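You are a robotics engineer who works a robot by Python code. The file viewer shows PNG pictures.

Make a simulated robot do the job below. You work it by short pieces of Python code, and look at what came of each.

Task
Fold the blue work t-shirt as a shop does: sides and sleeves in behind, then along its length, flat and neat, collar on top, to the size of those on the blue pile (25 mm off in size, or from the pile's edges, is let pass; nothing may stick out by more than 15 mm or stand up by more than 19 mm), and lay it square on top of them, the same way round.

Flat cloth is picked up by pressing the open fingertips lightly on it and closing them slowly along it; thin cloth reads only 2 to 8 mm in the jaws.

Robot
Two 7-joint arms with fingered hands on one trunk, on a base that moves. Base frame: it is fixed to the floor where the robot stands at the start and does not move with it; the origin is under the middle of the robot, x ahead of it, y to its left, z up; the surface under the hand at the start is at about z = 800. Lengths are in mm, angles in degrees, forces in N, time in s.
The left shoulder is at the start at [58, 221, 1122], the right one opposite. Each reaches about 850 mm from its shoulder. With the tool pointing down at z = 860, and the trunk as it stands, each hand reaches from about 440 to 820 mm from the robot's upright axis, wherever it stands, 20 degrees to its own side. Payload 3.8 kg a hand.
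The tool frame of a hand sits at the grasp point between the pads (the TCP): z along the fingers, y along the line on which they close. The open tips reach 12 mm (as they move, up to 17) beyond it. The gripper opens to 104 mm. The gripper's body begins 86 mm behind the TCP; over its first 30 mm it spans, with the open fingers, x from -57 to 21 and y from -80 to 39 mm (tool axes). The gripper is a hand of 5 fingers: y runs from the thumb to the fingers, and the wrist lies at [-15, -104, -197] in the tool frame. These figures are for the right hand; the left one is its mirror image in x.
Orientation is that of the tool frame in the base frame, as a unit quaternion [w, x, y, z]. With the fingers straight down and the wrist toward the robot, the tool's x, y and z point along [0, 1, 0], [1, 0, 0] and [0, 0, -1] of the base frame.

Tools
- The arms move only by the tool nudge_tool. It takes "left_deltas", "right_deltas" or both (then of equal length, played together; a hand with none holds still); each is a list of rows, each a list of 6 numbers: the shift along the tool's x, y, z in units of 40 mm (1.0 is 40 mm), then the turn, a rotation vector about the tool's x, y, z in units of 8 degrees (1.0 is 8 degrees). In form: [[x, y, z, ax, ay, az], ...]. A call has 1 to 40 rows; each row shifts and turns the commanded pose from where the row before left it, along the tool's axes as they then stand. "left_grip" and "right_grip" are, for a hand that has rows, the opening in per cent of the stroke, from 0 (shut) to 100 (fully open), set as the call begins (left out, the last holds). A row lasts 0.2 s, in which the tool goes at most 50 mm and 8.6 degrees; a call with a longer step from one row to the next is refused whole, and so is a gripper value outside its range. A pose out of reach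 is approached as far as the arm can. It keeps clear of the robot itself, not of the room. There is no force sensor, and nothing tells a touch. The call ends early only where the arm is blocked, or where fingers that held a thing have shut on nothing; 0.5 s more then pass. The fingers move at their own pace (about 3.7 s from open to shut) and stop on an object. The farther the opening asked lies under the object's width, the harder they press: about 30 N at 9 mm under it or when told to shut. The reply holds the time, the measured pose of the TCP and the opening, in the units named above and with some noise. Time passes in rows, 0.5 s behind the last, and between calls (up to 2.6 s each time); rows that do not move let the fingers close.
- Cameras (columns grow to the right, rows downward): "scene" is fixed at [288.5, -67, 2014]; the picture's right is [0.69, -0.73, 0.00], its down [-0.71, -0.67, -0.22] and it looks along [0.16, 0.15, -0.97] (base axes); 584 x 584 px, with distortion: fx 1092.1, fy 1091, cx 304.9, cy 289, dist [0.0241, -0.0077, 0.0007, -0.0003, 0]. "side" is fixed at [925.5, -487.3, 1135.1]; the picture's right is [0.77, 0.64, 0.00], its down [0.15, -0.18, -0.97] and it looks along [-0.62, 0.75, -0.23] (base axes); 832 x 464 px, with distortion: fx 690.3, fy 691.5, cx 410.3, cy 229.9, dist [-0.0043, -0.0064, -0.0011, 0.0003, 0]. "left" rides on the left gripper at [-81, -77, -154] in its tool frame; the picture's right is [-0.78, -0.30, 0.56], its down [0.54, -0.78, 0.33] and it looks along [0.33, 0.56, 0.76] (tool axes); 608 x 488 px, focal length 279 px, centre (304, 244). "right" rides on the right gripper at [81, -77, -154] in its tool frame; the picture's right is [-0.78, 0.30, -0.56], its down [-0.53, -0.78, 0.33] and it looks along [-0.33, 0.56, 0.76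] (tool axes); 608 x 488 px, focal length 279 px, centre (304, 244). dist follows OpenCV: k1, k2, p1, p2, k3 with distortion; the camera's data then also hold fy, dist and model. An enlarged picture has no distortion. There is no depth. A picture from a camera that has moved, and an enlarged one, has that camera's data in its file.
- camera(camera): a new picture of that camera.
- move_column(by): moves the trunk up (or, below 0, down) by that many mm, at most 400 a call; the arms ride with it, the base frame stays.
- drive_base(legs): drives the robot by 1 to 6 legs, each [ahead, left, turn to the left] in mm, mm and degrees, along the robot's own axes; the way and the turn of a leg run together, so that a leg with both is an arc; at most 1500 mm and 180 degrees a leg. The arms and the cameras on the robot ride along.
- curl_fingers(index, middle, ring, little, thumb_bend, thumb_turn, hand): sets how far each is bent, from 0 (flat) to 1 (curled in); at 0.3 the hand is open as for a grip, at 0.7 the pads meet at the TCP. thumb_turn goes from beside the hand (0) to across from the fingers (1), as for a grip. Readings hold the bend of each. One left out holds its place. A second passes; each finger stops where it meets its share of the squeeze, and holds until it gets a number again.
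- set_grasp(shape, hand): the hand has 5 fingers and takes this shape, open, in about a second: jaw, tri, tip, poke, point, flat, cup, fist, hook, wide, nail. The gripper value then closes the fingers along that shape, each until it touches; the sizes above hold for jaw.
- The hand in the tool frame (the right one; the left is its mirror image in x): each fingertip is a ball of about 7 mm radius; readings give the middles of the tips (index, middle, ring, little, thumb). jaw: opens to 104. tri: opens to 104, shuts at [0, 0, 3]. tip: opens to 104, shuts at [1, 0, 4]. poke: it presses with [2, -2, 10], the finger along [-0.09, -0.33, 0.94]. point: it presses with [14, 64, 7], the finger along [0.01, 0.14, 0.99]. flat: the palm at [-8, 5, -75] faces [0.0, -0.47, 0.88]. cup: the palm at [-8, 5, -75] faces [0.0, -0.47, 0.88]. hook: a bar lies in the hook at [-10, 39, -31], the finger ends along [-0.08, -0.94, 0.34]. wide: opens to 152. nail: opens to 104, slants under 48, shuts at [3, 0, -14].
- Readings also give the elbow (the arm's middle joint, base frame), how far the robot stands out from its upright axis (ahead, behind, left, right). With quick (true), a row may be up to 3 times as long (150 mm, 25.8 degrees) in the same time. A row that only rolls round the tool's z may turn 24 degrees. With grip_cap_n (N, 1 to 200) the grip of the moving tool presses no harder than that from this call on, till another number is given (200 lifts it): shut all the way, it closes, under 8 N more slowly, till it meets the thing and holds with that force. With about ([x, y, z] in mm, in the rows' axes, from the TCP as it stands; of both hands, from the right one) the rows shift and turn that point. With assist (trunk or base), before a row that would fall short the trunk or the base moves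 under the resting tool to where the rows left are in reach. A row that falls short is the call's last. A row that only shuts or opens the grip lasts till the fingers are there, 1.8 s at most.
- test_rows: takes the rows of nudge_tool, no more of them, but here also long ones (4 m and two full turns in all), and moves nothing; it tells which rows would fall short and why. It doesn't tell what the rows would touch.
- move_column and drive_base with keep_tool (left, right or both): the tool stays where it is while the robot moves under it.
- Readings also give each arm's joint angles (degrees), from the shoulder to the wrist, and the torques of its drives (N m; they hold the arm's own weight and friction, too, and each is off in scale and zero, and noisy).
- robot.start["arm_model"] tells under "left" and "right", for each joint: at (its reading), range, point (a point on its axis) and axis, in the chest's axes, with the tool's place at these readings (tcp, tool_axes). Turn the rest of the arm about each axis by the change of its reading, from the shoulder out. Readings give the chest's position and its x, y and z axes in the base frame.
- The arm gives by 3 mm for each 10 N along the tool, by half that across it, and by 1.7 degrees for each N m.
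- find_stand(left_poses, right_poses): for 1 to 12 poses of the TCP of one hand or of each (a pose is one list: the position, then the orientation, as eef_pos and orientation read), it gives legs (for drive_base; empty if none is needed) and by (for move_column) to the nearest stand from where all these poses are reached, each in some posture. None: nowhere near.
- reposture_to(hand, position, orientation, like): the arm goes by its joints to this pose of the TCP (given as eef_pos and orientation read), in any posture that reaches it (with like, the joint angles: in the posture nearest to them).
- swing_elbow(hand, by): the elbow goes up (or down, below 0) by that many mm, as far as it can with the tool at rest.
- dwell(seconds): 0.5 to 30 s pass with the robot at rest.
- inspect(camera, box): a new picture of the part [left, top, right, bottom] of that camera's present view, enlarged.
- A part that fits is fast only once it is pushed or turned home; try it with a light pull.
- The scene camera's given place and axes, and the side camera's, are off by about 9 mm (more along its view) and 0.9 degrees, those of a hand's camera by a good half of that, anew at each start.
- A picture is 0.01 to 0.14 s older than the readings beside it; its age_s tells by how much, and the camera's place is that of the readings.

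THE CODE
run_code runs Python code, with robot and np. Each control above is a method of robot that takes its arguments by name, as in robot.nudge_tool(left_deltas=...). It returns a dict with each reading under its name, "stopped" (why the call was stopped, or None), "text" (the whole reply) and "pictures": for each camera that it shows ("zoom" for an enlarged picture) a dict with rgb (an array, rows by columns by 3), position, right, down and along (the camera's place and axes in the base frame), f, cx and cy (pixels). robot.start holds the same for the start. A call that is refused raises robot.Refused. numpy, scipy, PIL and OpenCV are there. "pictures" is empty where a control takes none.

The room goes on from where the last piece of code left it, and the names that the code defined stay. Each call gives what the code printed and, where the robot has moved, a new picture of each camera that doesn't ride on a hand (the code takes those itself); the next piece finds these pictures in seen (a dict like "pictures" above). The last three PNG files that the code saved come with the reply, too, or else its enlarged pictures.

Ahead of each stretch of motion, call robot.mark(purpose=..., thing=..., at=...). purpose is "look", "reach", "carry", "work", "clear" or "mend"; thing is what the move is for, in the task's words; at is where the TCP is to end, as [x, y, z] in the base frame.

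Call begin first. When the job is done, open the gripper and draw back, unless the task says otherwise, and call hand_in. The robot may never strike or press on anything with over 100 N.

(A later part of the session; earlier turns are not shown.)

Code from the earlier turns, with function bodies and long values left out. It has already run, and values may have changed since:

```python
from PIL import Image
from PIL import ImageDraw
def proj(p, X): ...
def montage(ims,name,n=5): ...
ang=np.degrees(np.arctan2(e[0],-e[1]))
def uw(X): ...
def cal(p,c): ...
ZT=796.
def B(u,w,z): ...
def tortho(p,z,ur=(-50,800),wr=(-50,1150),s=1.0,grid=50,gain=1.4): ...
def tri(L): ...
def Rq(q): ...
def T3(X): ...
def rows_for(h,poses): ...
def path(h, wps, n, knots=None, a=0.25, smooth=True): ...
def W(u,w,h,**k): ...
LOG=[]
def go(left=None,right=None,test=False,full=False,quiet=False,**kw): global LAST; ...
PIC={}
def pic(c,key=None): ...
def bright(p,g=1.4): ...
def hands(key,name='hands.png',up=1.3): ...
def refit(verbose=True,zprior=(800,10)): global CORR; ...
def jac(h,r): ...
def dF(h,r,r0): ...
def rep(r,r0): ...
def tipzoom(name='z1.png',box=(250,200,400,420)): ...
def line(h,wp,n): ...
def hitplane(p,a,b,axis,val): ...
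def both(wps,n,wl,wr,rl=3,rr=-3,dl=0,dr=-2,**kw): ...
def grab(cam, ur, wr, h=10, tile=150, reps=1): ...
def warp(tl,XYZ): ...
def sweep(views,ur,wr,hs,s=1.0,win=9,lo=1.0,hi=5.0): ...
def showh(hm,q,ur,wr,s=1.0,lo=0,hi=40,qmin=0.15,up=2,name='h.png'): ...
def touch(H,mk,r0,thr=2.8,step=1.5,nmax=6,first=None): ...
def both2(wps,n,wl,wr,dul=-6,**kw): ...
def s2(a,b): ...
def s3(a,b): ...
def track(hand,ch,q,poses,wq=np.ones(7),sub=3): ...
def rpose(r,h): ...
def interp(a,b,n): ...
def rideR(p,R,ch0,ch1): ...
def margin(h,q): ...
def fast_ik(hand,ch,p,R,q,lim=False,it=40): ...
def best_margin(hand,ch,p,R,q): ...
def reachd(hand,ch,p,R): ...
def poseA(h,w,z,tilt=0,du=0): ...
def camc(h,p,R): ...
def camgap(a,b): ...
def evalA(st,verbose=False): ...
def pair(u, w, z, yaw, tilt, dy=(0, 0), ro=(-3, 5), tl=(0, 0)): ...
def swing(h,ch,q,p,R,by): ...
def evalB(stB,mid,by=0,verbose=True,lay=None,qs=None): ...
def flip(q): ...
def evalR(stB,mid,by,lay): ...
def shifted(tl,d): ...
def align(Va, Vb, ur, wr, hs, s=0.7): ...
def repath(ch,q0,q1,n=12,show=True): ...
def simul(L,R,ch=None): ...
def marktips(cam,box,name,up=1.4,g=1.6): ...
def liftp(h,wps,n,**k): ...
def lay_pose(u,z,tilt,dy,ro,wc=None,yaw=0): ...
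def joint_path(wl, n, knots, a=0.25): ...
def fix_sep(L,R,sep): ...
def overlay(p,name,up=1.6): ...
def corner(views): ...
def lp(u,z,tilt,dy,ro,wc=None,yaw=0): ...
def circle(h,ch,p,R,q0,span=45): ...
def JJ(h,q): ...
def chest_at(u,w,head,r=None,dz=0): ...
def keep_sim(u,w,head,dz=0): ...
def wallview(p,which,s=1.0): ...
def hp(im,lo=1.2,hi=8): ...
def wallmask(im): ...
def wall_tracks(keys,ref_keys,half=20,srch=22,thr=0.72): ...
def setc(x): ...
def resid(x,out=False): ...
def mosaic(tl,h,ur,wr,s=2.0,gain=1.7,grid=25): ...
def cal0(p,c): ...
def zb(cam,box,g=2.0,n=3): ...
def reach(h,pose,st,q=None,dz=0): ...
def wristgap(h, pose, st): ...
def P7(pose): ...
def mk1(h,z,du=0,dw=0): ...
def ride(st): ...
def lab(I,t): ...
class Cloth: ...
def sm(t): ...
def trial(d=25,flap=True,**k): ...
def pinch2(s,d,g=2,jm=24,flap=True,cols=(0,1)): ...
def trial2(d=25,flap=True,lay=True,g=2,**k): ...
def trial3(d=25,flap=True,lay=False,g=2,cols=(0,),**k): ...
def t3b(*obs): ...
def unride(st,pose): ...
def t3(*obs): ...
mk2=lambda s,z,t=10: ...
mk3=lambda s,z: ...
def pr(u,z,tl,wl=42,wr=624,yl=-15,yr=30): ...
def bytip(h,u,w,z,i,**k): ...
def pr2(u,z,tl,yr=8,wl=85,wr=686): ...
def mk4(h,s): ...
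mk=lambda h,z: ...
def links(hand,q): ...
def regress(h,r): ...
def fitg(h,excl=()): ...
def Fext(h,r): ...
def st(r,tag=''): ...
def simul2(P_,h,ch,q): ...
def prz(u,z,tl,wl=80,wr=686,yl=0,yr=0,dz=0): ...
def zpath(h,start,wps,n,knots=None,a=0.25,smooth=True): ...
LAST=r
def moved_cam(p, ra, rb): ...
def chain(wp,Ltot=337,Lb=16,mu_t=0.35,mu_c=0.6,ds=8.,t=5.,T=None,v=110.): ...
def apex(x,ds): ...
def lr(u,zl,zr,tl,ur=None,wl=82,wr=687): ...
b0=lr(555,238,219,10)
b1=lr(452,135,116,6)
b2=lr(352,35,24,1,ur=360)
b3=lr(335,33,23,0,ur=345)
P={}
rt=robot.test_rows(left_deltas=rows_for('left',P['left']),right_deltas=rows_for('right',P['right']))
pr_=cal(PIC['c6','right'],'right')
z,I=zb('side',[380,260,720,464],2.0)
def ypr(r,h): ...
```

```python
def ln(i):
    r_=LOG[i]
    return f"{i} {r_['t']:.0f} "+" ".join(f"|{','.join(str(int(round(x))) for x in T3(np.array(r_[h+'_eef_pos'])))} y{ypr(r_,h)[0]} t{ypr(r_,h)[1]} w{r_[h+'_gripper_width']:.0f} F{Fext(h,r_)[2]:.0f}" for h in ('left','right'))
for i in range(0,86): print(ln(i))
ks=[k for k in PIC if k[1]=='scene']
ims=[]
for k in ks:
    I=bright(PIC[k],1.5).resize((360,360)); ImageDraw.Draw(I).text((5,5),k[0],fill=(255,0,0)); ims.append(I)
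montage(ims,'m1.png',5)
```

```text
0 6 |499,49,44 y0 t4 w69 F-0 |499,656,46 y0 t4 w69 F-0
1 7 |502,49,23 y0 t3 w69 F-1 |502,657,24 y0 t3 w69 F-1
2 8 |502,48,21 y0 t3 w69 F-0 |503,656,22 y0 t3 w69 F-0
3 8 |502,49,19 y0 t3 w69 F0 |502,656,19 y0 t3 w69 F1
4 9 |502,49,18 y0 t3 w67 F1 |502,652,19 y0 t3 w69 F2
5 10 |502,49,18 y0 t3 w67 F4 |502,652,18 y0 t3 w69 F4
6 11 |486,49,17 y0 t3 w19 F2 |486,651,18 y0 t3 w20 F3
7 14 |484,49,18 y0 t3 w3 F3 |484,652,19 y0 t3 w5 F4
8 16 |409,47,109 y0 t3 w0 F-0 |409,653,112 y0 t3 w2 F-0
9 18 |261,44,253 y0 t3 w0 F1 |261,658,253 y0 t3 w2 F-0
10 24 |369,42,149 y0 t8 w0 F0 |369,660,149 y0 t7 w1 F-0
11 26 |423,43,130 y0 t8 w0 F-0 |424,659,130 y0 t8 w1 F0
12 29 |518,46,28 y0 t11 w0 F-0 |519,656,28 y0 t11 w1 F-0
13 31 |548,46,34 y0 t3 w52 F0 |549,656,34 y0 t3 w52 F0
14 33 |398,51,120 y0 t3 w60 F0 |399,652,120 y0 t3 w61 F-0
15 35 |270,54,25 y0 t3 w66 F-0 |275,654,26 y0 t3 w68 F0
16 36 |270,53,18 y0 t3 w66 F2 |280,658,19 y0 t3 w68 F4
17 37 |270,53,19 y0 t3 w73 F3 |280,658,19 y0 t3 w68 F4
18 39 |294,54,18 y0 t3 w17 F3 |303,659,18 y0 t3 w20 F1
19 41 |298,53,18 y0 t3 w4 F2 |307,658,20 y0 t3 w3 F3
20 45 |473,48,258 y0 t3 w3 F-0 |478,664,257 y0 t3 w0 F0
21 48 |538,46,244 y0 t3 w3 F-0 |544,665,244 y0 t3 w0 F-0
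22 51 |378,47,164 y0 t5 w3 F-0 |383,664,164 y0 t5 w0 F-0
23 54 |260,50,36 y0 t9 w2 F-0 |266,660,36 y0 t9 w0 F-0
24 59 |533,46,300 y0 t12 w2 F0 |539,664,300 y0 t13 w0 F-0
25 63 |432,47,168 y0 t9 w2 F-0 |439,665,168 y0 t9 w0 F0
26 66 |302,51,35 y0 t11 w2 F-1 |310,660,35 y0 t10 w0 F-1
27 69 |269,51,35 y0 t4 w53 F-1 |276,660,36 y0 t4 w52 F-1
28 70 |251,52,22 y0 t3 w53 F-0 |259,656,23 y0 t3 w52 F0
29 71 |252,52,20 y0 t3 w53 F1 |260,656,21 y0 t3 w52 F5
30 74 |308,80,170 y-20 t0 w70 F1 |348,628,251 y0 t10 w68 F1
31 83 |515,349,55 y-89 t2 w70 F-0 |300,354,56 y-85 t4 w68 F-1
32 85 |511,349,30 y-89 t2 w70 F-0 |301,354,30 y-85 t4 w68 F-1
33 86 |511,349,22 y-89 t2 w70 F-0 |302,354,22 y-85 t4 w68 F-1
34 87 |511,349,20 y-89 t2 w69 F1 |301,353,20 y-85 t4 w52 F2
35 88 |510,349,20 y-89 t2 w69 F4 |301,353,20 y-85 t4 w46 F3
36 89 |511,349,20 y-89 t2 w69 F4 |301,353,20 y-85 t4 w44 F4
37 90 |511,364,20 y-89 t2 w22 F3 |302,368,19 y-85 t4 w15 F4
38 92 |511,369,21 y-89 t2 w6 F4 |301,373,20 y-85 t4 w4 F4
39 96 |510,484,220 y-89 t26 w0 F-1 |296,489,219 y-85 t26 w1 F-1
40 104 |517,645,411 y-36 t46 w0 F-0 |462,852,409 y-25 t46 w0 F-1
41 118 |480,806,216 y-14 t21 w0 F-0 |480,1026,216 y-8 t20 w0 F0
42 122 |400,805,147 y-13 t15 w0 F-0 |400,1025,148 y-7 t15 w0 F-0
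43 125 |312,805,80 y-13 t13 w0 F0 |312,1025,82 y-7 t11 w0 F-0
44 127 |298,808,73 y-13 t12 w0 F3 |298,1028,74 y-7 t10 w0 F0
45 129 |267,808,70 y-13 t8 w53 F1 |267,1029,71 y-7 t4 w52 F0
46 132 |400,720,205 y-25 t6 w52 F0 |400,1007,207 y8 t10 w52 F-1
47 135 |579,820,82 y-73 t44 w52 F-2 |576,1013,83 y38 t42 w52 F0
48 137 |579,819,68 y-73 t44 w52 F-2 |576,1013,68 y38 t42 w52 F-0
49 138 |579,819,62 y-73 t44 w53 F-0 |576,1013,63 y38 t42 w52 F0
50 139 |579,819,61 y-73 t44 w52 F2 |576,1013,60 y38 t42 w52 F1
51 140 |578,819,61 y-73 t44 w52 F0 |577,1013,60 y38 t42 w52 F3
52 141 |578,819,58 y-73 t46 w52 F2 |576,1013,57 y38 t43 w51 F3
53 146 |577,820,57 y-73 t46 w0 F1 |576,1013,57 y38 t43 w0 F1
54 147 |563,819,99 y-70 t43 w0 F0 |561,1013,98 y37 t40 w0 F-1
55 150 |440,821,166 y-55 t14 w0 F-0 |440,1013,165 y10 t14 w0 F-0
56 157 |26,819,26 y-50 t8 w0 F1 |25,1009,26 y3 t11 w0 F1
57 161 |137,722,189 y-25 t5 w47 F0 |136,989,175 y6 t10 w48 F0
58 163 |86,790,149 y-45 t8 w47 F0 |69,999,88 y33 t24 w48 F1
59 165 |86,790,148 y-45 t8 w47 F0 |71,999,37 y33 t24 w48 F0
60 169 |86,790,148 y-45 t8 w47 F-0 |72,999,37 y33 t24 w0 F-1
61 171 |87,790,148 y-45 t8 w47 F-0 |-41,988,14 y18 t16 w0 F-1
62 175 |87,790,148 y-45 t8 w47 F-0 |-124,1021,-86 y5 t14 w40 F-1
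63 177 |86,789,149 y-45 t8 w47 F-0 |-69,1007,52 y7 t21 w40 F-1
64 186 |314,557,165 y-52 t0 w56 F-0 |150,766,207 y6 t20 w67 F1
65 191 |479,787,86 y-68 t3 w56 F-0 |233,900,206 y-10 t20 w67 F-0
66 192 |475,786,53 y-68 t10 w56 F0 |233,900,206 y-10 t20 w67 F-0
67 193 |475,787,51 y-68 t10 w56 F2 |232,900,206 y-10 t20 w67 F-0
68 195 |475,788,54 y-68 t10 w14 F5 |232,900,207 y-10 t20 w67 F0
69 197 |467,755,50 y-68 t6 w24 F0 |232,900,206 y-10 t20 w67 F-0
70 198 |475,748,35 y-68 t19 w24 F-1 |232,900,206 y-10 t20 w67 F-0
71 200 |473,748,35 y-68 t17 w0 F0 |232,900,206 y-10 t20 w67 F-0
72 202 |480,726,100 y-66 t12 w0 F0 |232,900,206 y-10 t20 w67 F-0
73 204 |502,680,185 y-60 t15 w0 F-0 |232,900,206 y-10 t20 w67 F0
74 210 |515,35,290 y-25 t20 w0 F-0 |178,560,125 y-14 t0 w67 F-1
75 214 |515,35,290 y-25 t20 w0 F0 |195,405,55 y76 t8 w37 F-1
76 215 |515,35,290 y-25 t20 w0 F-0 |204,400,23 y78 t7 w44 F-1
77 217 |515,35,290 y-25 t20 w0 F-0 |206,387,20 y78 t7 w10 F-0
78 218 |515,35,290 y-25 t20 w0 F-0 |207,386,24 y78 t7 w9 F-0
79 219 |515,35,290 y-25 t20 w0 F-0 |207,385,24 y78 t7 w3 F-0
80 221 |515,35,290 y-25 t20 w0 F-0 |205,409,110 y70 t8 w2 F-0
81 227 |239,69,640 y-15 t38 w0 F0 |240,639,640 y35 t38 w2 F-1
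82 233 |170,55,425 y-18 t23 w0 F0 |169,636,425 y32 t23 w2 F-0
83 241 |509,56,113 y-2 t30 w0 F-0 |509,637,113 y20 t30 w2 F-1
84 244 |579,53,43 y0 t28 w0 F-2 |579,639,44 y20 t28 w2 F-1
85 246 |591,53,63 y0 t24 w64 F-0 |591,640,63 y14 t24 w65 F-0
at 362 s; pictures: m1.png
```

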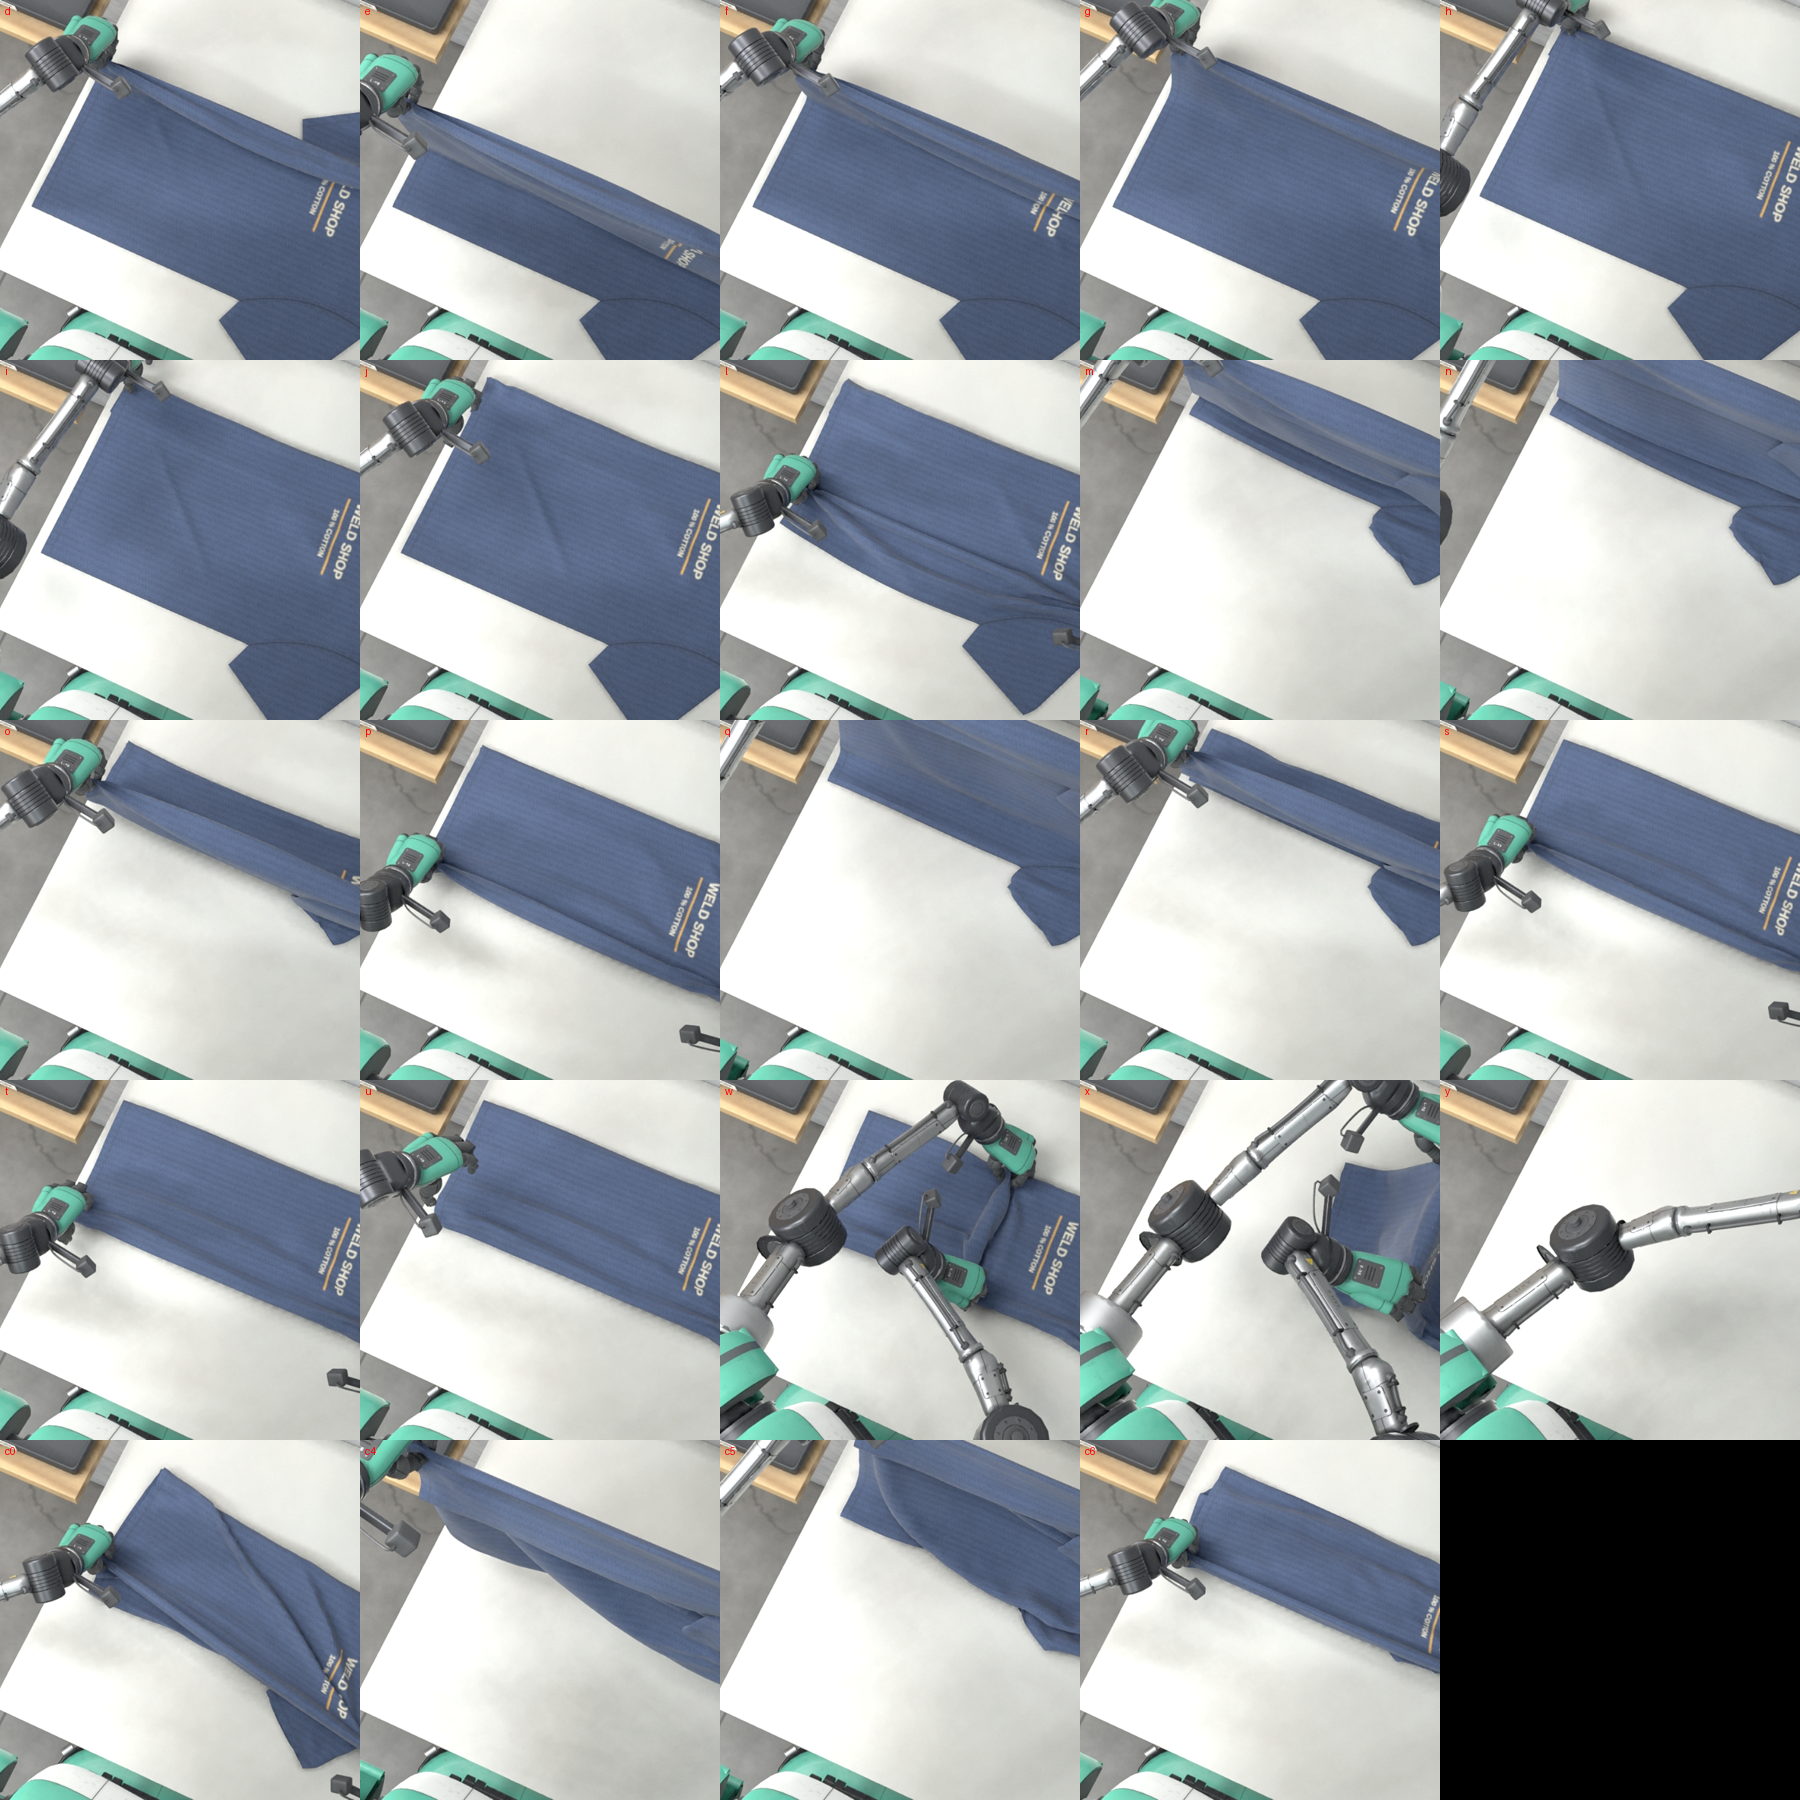

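```python
robot.mark(purpose='mend',thing='blue work t-shirt',at=[float(x) for x in B(335,705,ZT+85)])
R=path('right',[W(330,687,38,tilt=0),W(314,689,45,tilt=0),W(325,703,78,tilt=0)],11,knots=[0,0.25,0.6,1],a=0.1)
r=go(right=R,right_grip=58); st(r)
hands('g1')
pr_=cal(PIC['g1','right'],'right')
tortho(pr_,ZT+22,ur=(230,580),wr=(450,820),s=2.8,gain=1.8,grid=25).save('o2.png')
```

```text
t 364.2 stopped None base [-188.5  342.1] -0.1 chest z 1132.8
left [335.   81.5  33.2] w=0.0 elbow [ -29. -142.  257.] err [ 0.  -0.5  0.2] rot [-0.2  0.2 -0.1]
right [325.2 702.7  78.2] w=58.9 elbow [-51. 829. 425.] err [ 0.2 -0.3  0.2] rot [-0.2 -0.1  0.2]
 t 364.2 stop None | l [335.   81.5  33.2] err [ 0. -0.  0.] F [ 0.5  0.2 -0.4] w 0.0 | r [325.2 702.7  78.2] err [ 0. -0.  0.] F [ 0.7  0.4 -0.9] w 58.9
at 364 s; pictures: scene, side, hands.png, o2.png
```

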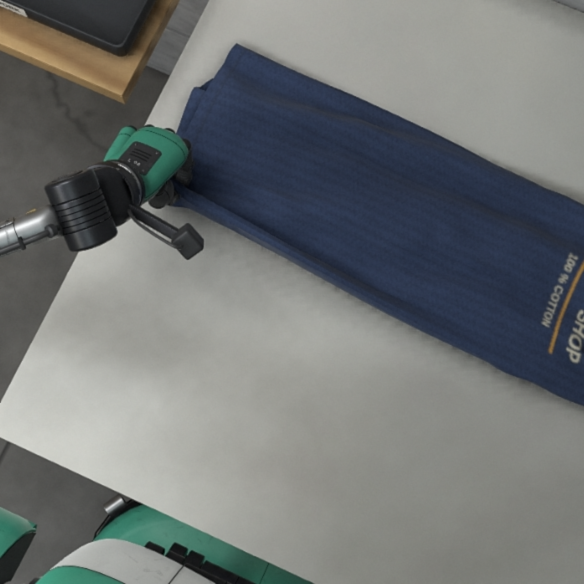

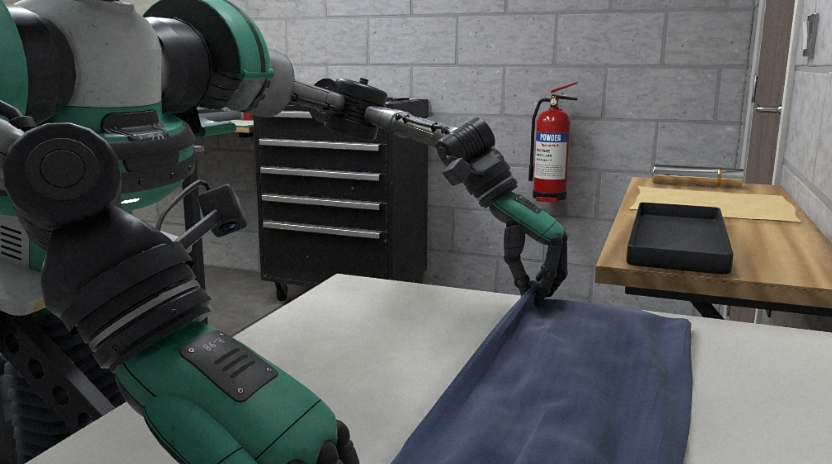

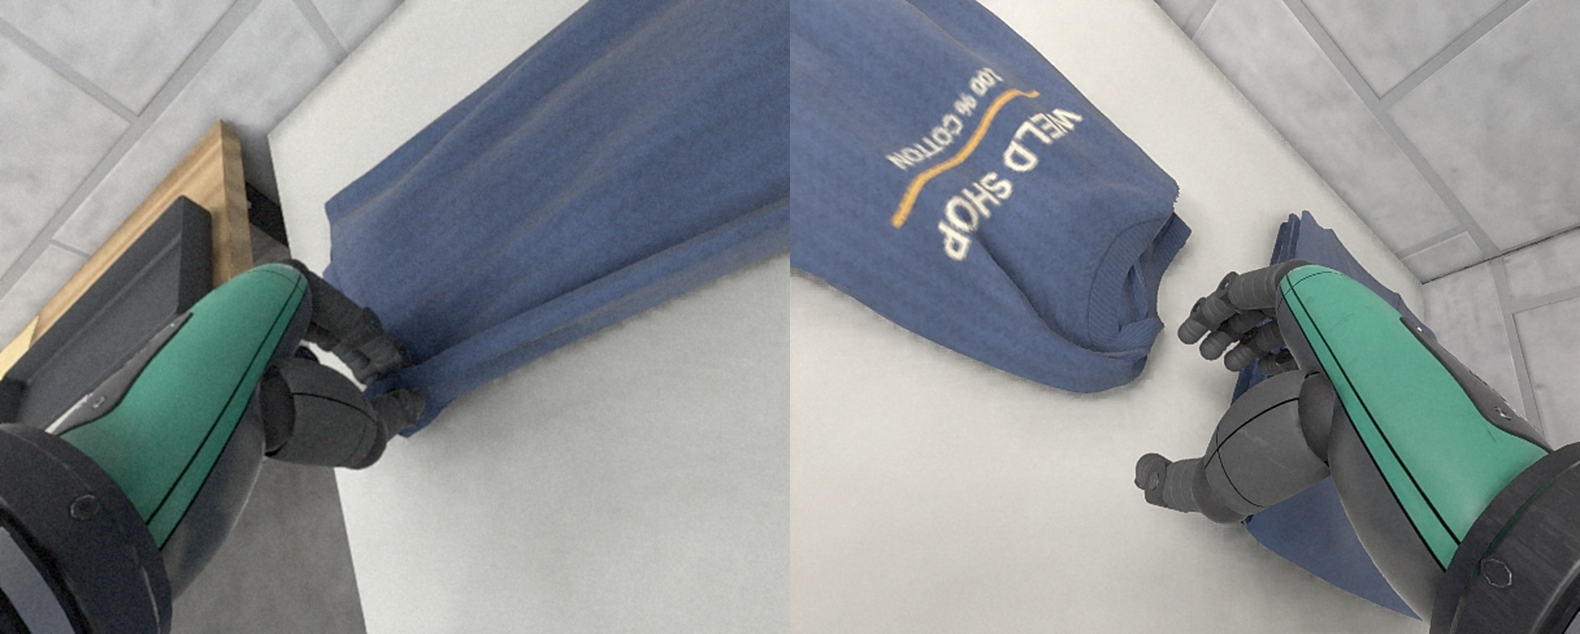

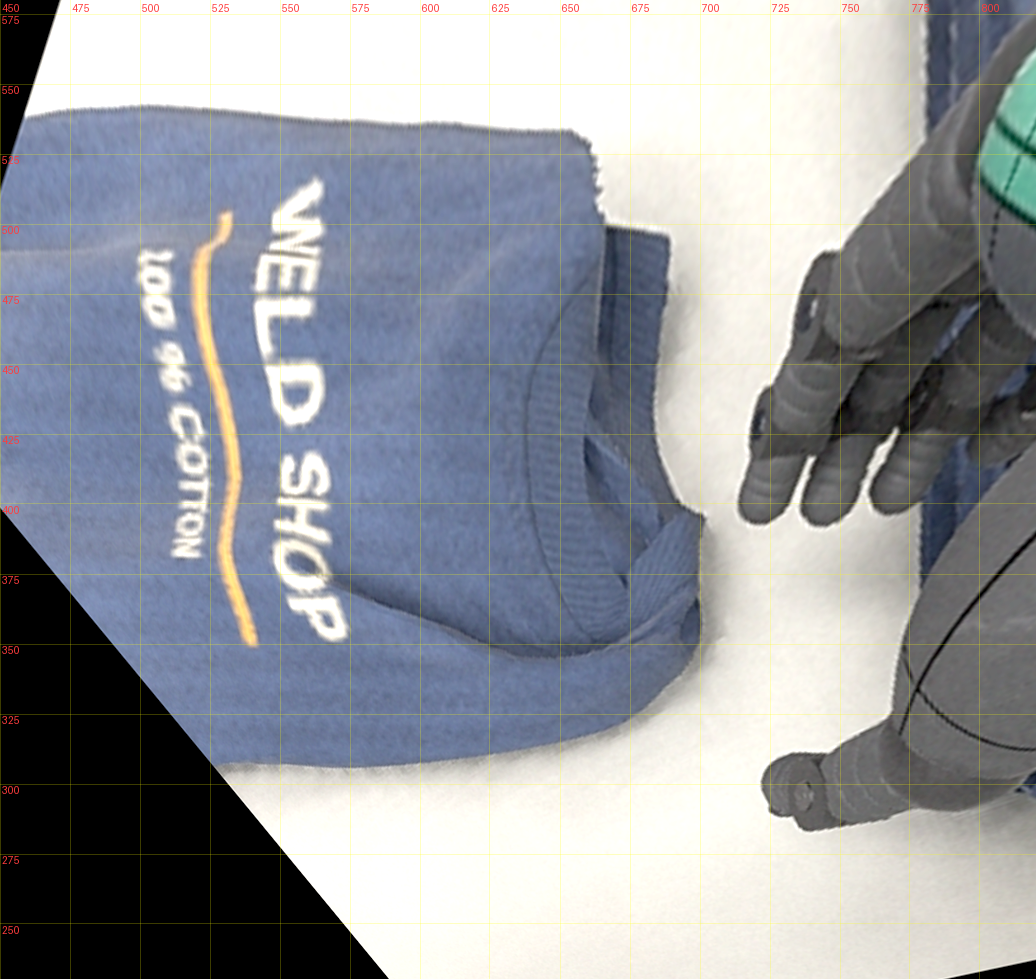

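```python
z,I=zb('right',[170,140,330,320],2.0,n=4); I.resize((1120,1260),Image.LANCZOS).save('z1.png'); PIC['g1z','right']=z
ps=pic('scene','g1'); tortho(ps,ZT+15,ur=(150,700),wr=(-50,750),s=1.5,gain=2.0).save('o1.png')
ims=[bright(PIC[k,'right'],1.5) for k in ('t','u','v','d4','d5','d6','d7','e1')]
for I,k in zip(ims,('t','u','v','d4','d5','d6','d7','e1')): ImageDraw.Draw(I).text((5,5),k,fill=(255,0,0))
montage(ims,'m1.png',4)
```

```text
at 364 s; pictures: z1.png, o1.png
```

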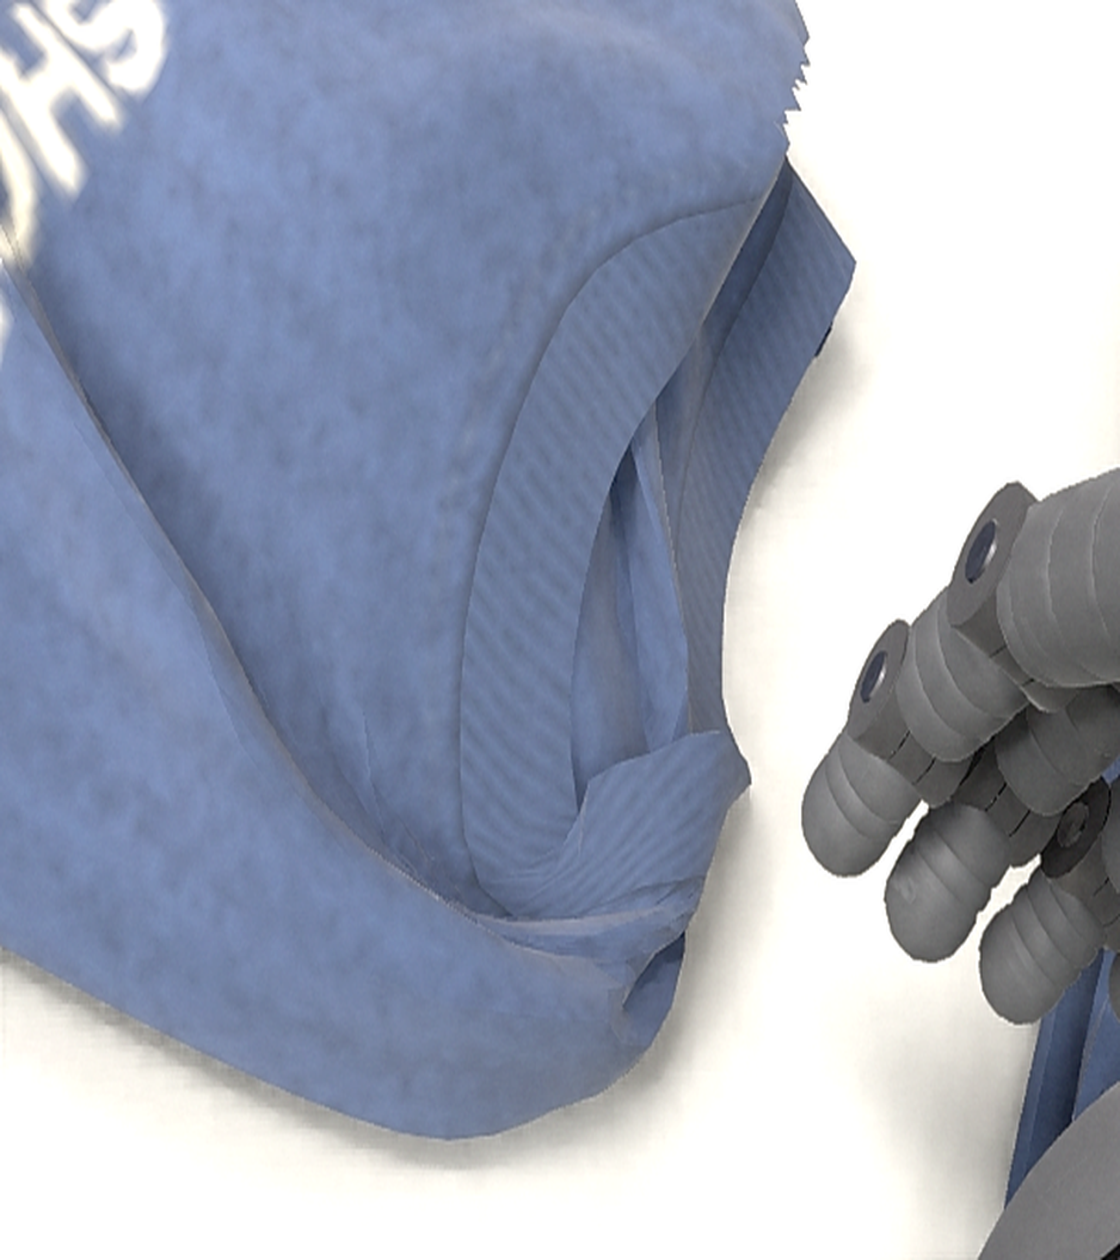

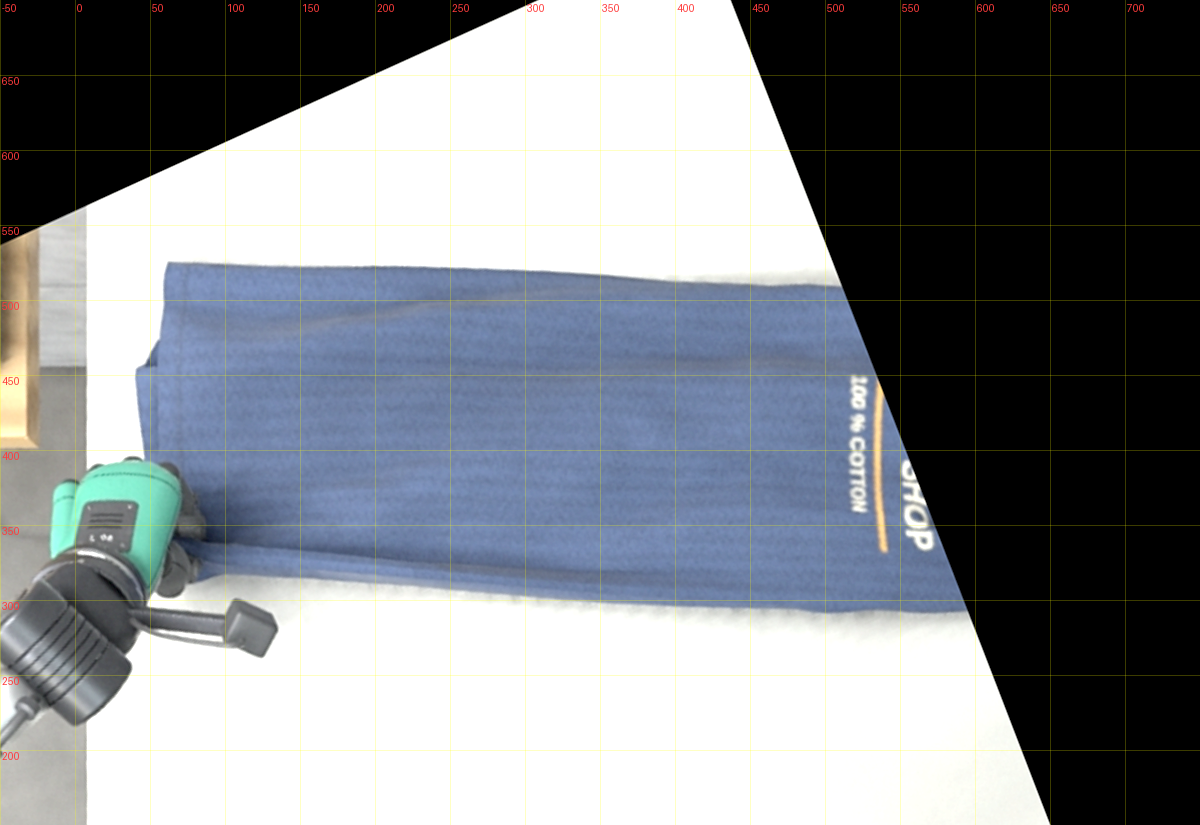

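```python
robot.mark(purpose='mend',thing='blue work t-shirt collar',at=[float(x) for x in B(385,692,ZT+22)])
R=path('right',[W(378,698,62,tilt=0)],5,a=0.3)
r=go(right=R,right_grip=40); st(r)
z,I=zb('right',[150,190,330,390],2.0,n=4); I.resize((1080,1200),Image.LANCZOS).save('z1.png'); PIC['g2z','right']=z; print(z['rgb'].shape,PIC['g1z','right']['rgb'].shape)
pic('right','g2'); print(r['right_fingertips'])
```

```text
t 365.6 stopped None base [-188.5  342.1] -0.1 chest z 1132.8
left [335.1  81.5  33.2] w=0.0 elbow [ -28. -141.  257.] err [ 0.1 -0.5  0.2] rot [-0.2  0.2 -0.1]
right [378.1 697.7  62. ] w=39.9 elbow [  7. 801. 433.] err [ 0.1 -0.3  0. ] rot [-0.1 -0.1  0.1]
 t 365.6 stop None | l [335.1  81.5  33.2] err [ 0. -0.  0.] F [ 0.4  0.  -0.6] w 0.0 | r [378.1 697.7  62. ] err [ 0. -0.  0.] F [ 1.1  0.4 -1. ] w 39.9
(488, 608, 3) (488, 608, 3)
[[6.0, 28.7, 3.9], [-10.7, 27.6, 4.0], [-28.2, 29.2, 0.8], [-41.8, 30.6, -11.2], [0.6, -27.9, 2.8]]
at 366 s; pictures: scene, side, z1.png
```

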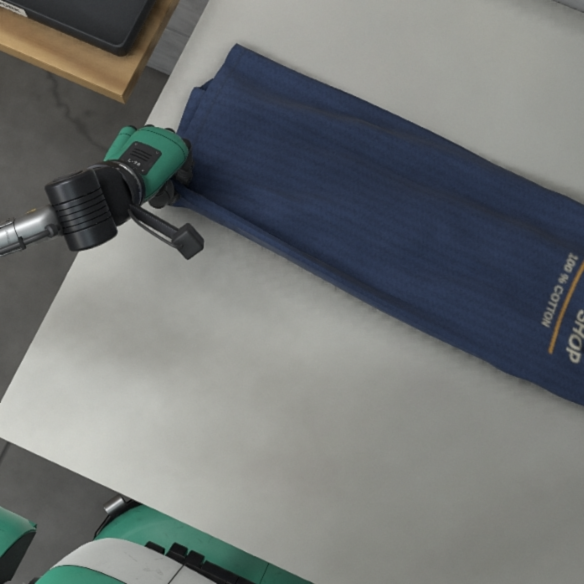

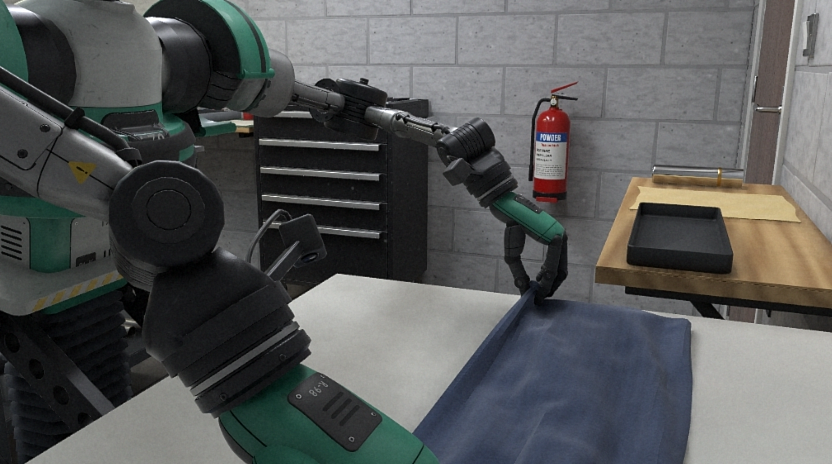

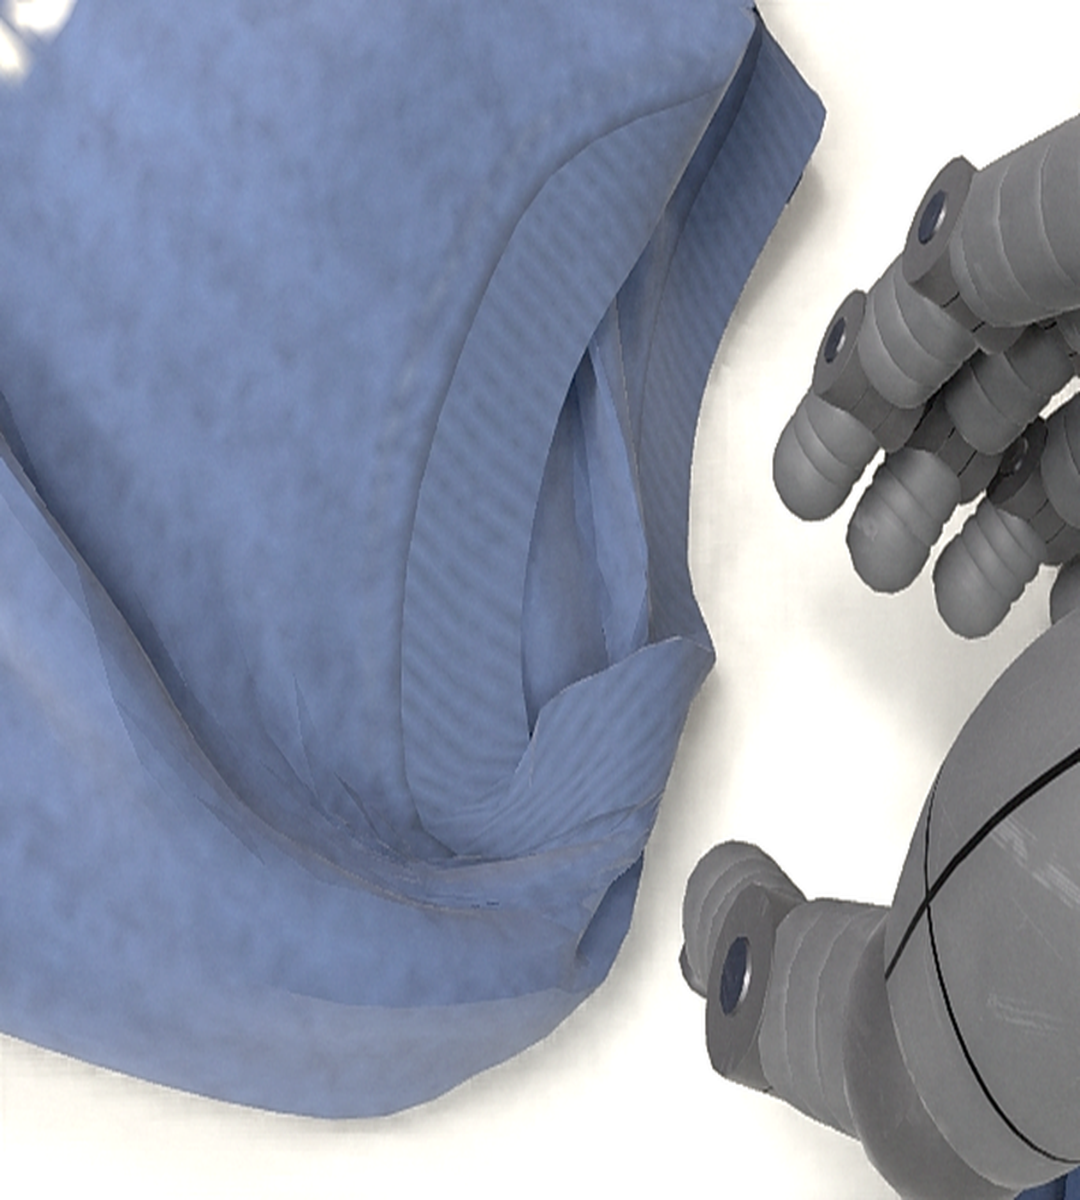

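```python
za,zb_=cal(PIC['g1z','right'],'right'),cal(PIC['g2z','right'],'right')
pts={'near tip':((750,782),(714,660)),'rib top':((716,732),(680,638)),'rib inner':((590,778),(542,706)),'rib seam end':((700,880),(660,795)),'corner pocket':((625,995),(572,960)),'pocket r':((683,935),(642,858)),'far tip':((856,262),(826,110)),'far rib root':((787,158),(757,32)),'pleat':((657,400),(618,293)),'rib valley':((510,913),(455,853)),'back pleat':((688,640),(648,560))}
for k,(a,b) in pts.items():
    X,e=tri([(za,a[0]*608/1120,a[1]*488/1260),(zb_,b[0]*608/1080,b[1]*488/1200)]); print(k,T3(X),np.round(e,1))
# where the fingertips appear, to check the hand camera
p,R_=np.array(LAST['right_eef_pos']),Rq(LAST['right_orientation'])
print([ (proj(zb_,p+R_@np.array(t))[0]*[1080/608,1200/488]).round() for t in LAST['right_fingertips']])
```

```text
near tip [390.2 700.   28. ] [0.4 0.4]
rib top [382.8 686.4  42.7] [0.1 0.1]
rib inner [365.1 669.8  39.5] [0.2 0.2]
rib seam end [366.2 693.3  37.7] [0.1 0.1]
corner pocket [341.7 684.3  46.2] [0.3 0.3]
pocket r [358.5 693.7  36.9] [0.1 0.1]
far tip [471.9 682.7  43. ] [0.3 0.3]
far rib root [454.8 658.8  61.5] [0.1 0.1]
pleat [413.  655.9  48.3] [0.1 0.1]
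rib valley [347.2 667.6  30.4] [0.2 0.2]
back pleat [383.9 673.8  52.3] [0. 0.]
[array([801., 467.]), array([872., 544.]), array([959., 597.]), array([1062.,  622.]), array([709., 928.])]
at 366 s; pictures: none, as the robot has not moved
```

```python
R=path('right',[W(384,693,48,tilt=0),W(385,690,24,tilt=0)],5,a=0.3)
r=go(right=R,right_grip=25); st(r)
z,I=zb('right',[170,220,370,380],2.0,n=4); I.resize((1216,976),Image.LANCZOS).save('z1.png'); PIC['g3z','right']=z
print(r['right_fingertips'])
```

```text
t 367.1 stopped None base [-188.5  342.1] -0.1 chest z 1132.8
left [334.9  81.4  33.2] w=0.0 elbow [ -29. -142.  257.] err [-0.1 -0.6  0.2] rot [-0.2  0.2 -0.1]
right [385.7 689.9  24.2] w=25.8 elbow [ 30. 792. 417.] err [ 0.7 -0.1  0.2] rot [-0.1  0.1  0.1]
 t 367.1 stop None | l [334.9  81.4  33.2] err [-0. -1.  0.] F [ 0.2 -0.  -0.2] w 0.0 | r [385.7 689.9  24.2] err [ 1. -0.  0.] F [ 1.8  0.2 -0.8] w 25.8
[[5.7, 20.6, 4.0], [-11.0, 20.2, 4.0], [-27.2, 21.3, 0.3], [-42.0, 23.6, -12.6], [0.3, -20.4, 2.5]]
at 367 s; pictures: scene, side, z1.png
```

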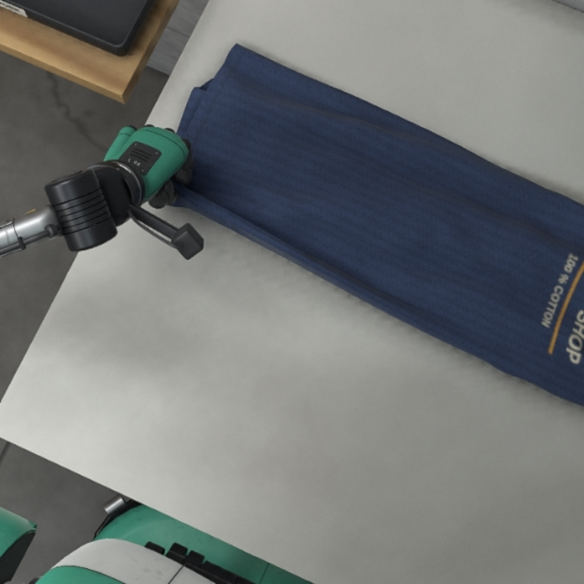

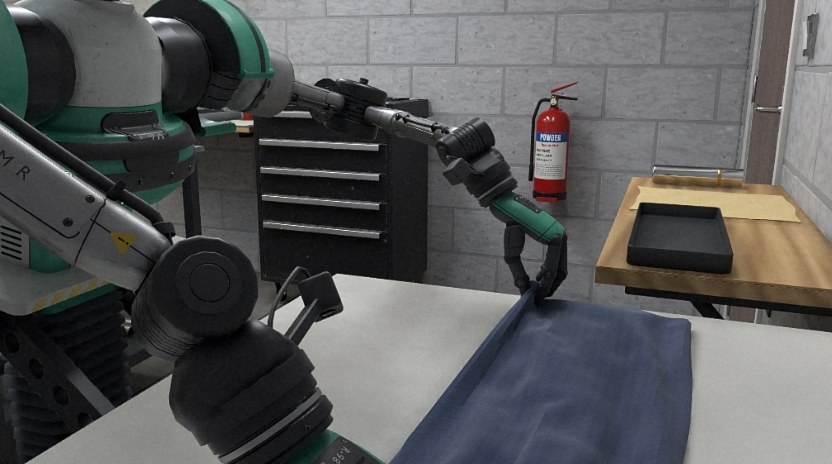

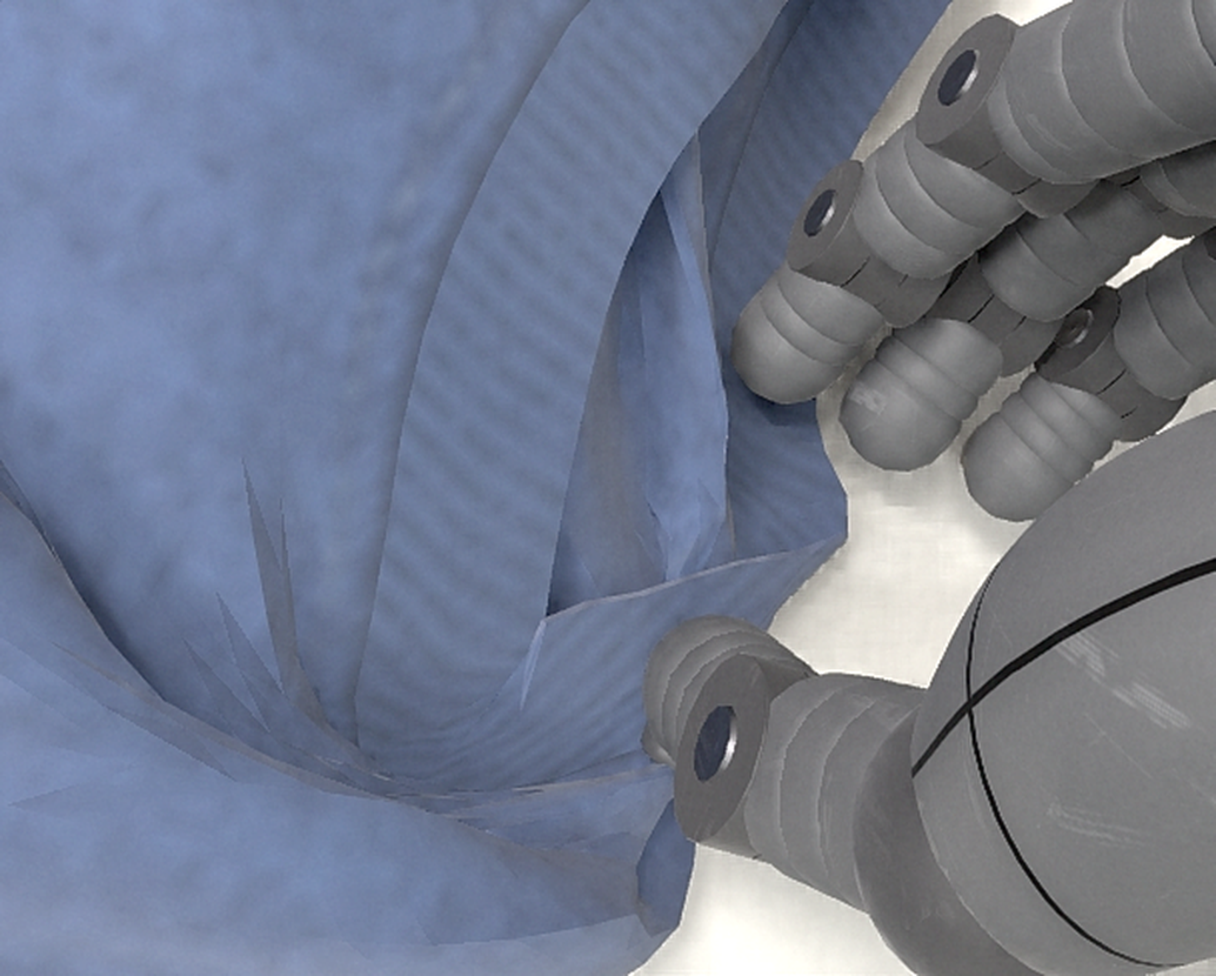

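```python
R=line('right',W(385,689,21,tilt=0),2)+[W(385,689,21,tilt=0)]*5
r=go(right=R,right_grip=0,grip_cap_n=14,quiet=True); st(r); print(r['right_fingertips'])
R=path('right',[W(384,700,42,tilt=0),W(382,728,58,tilt=0)],7,a=0.3)
r=go(right=R,quiet=True); st(r); print(r['right_fingertips'])
hands('g4')
pr_=cal(PIC['g4','right'],'right')
tortho(pr_,ZT+35,ur=(230,580),wr=(450,820),s=2.8,gain=1.8,grid=25).save('o2.png')
```

```text
t 369.0 stop None | l [334.7  81.3  33.2] err [-0. -1.  0.] F [ 1.   0.3 -1. ] w 0.0 | r [384.8 688.9  22.4] err [-0. -0.  1.] F [-0.1  0.4  2.8] w 0.0
[[7.7, 2.2, 4.5], [-10.7, 0.9, 3.5], [-27.8, 0.5, -0.1], [-42.5, 2.4, -12.8], [-0.6, -3.8, 2.3]]
 t 371.7 stop None | l [335.   81.5  33.2] err [ 0. -0.  0.] F [ 0.4  0.  -0.4] w 0.0 | r [381.  727.6  57.2] err [-1. -0. -1.] F [ 1.2  0.2 -1.7] w 0.0
[[6.2, 1.1, 4.0], [-11.3, 2.7, 3.9], [-28.8, 4.3, -0.2], [-42.3, 5.4, -13.1], [-1.9, -6.9, 3.1]]
at 372 s; pictures: scene, side, hands.png, o2.png
```

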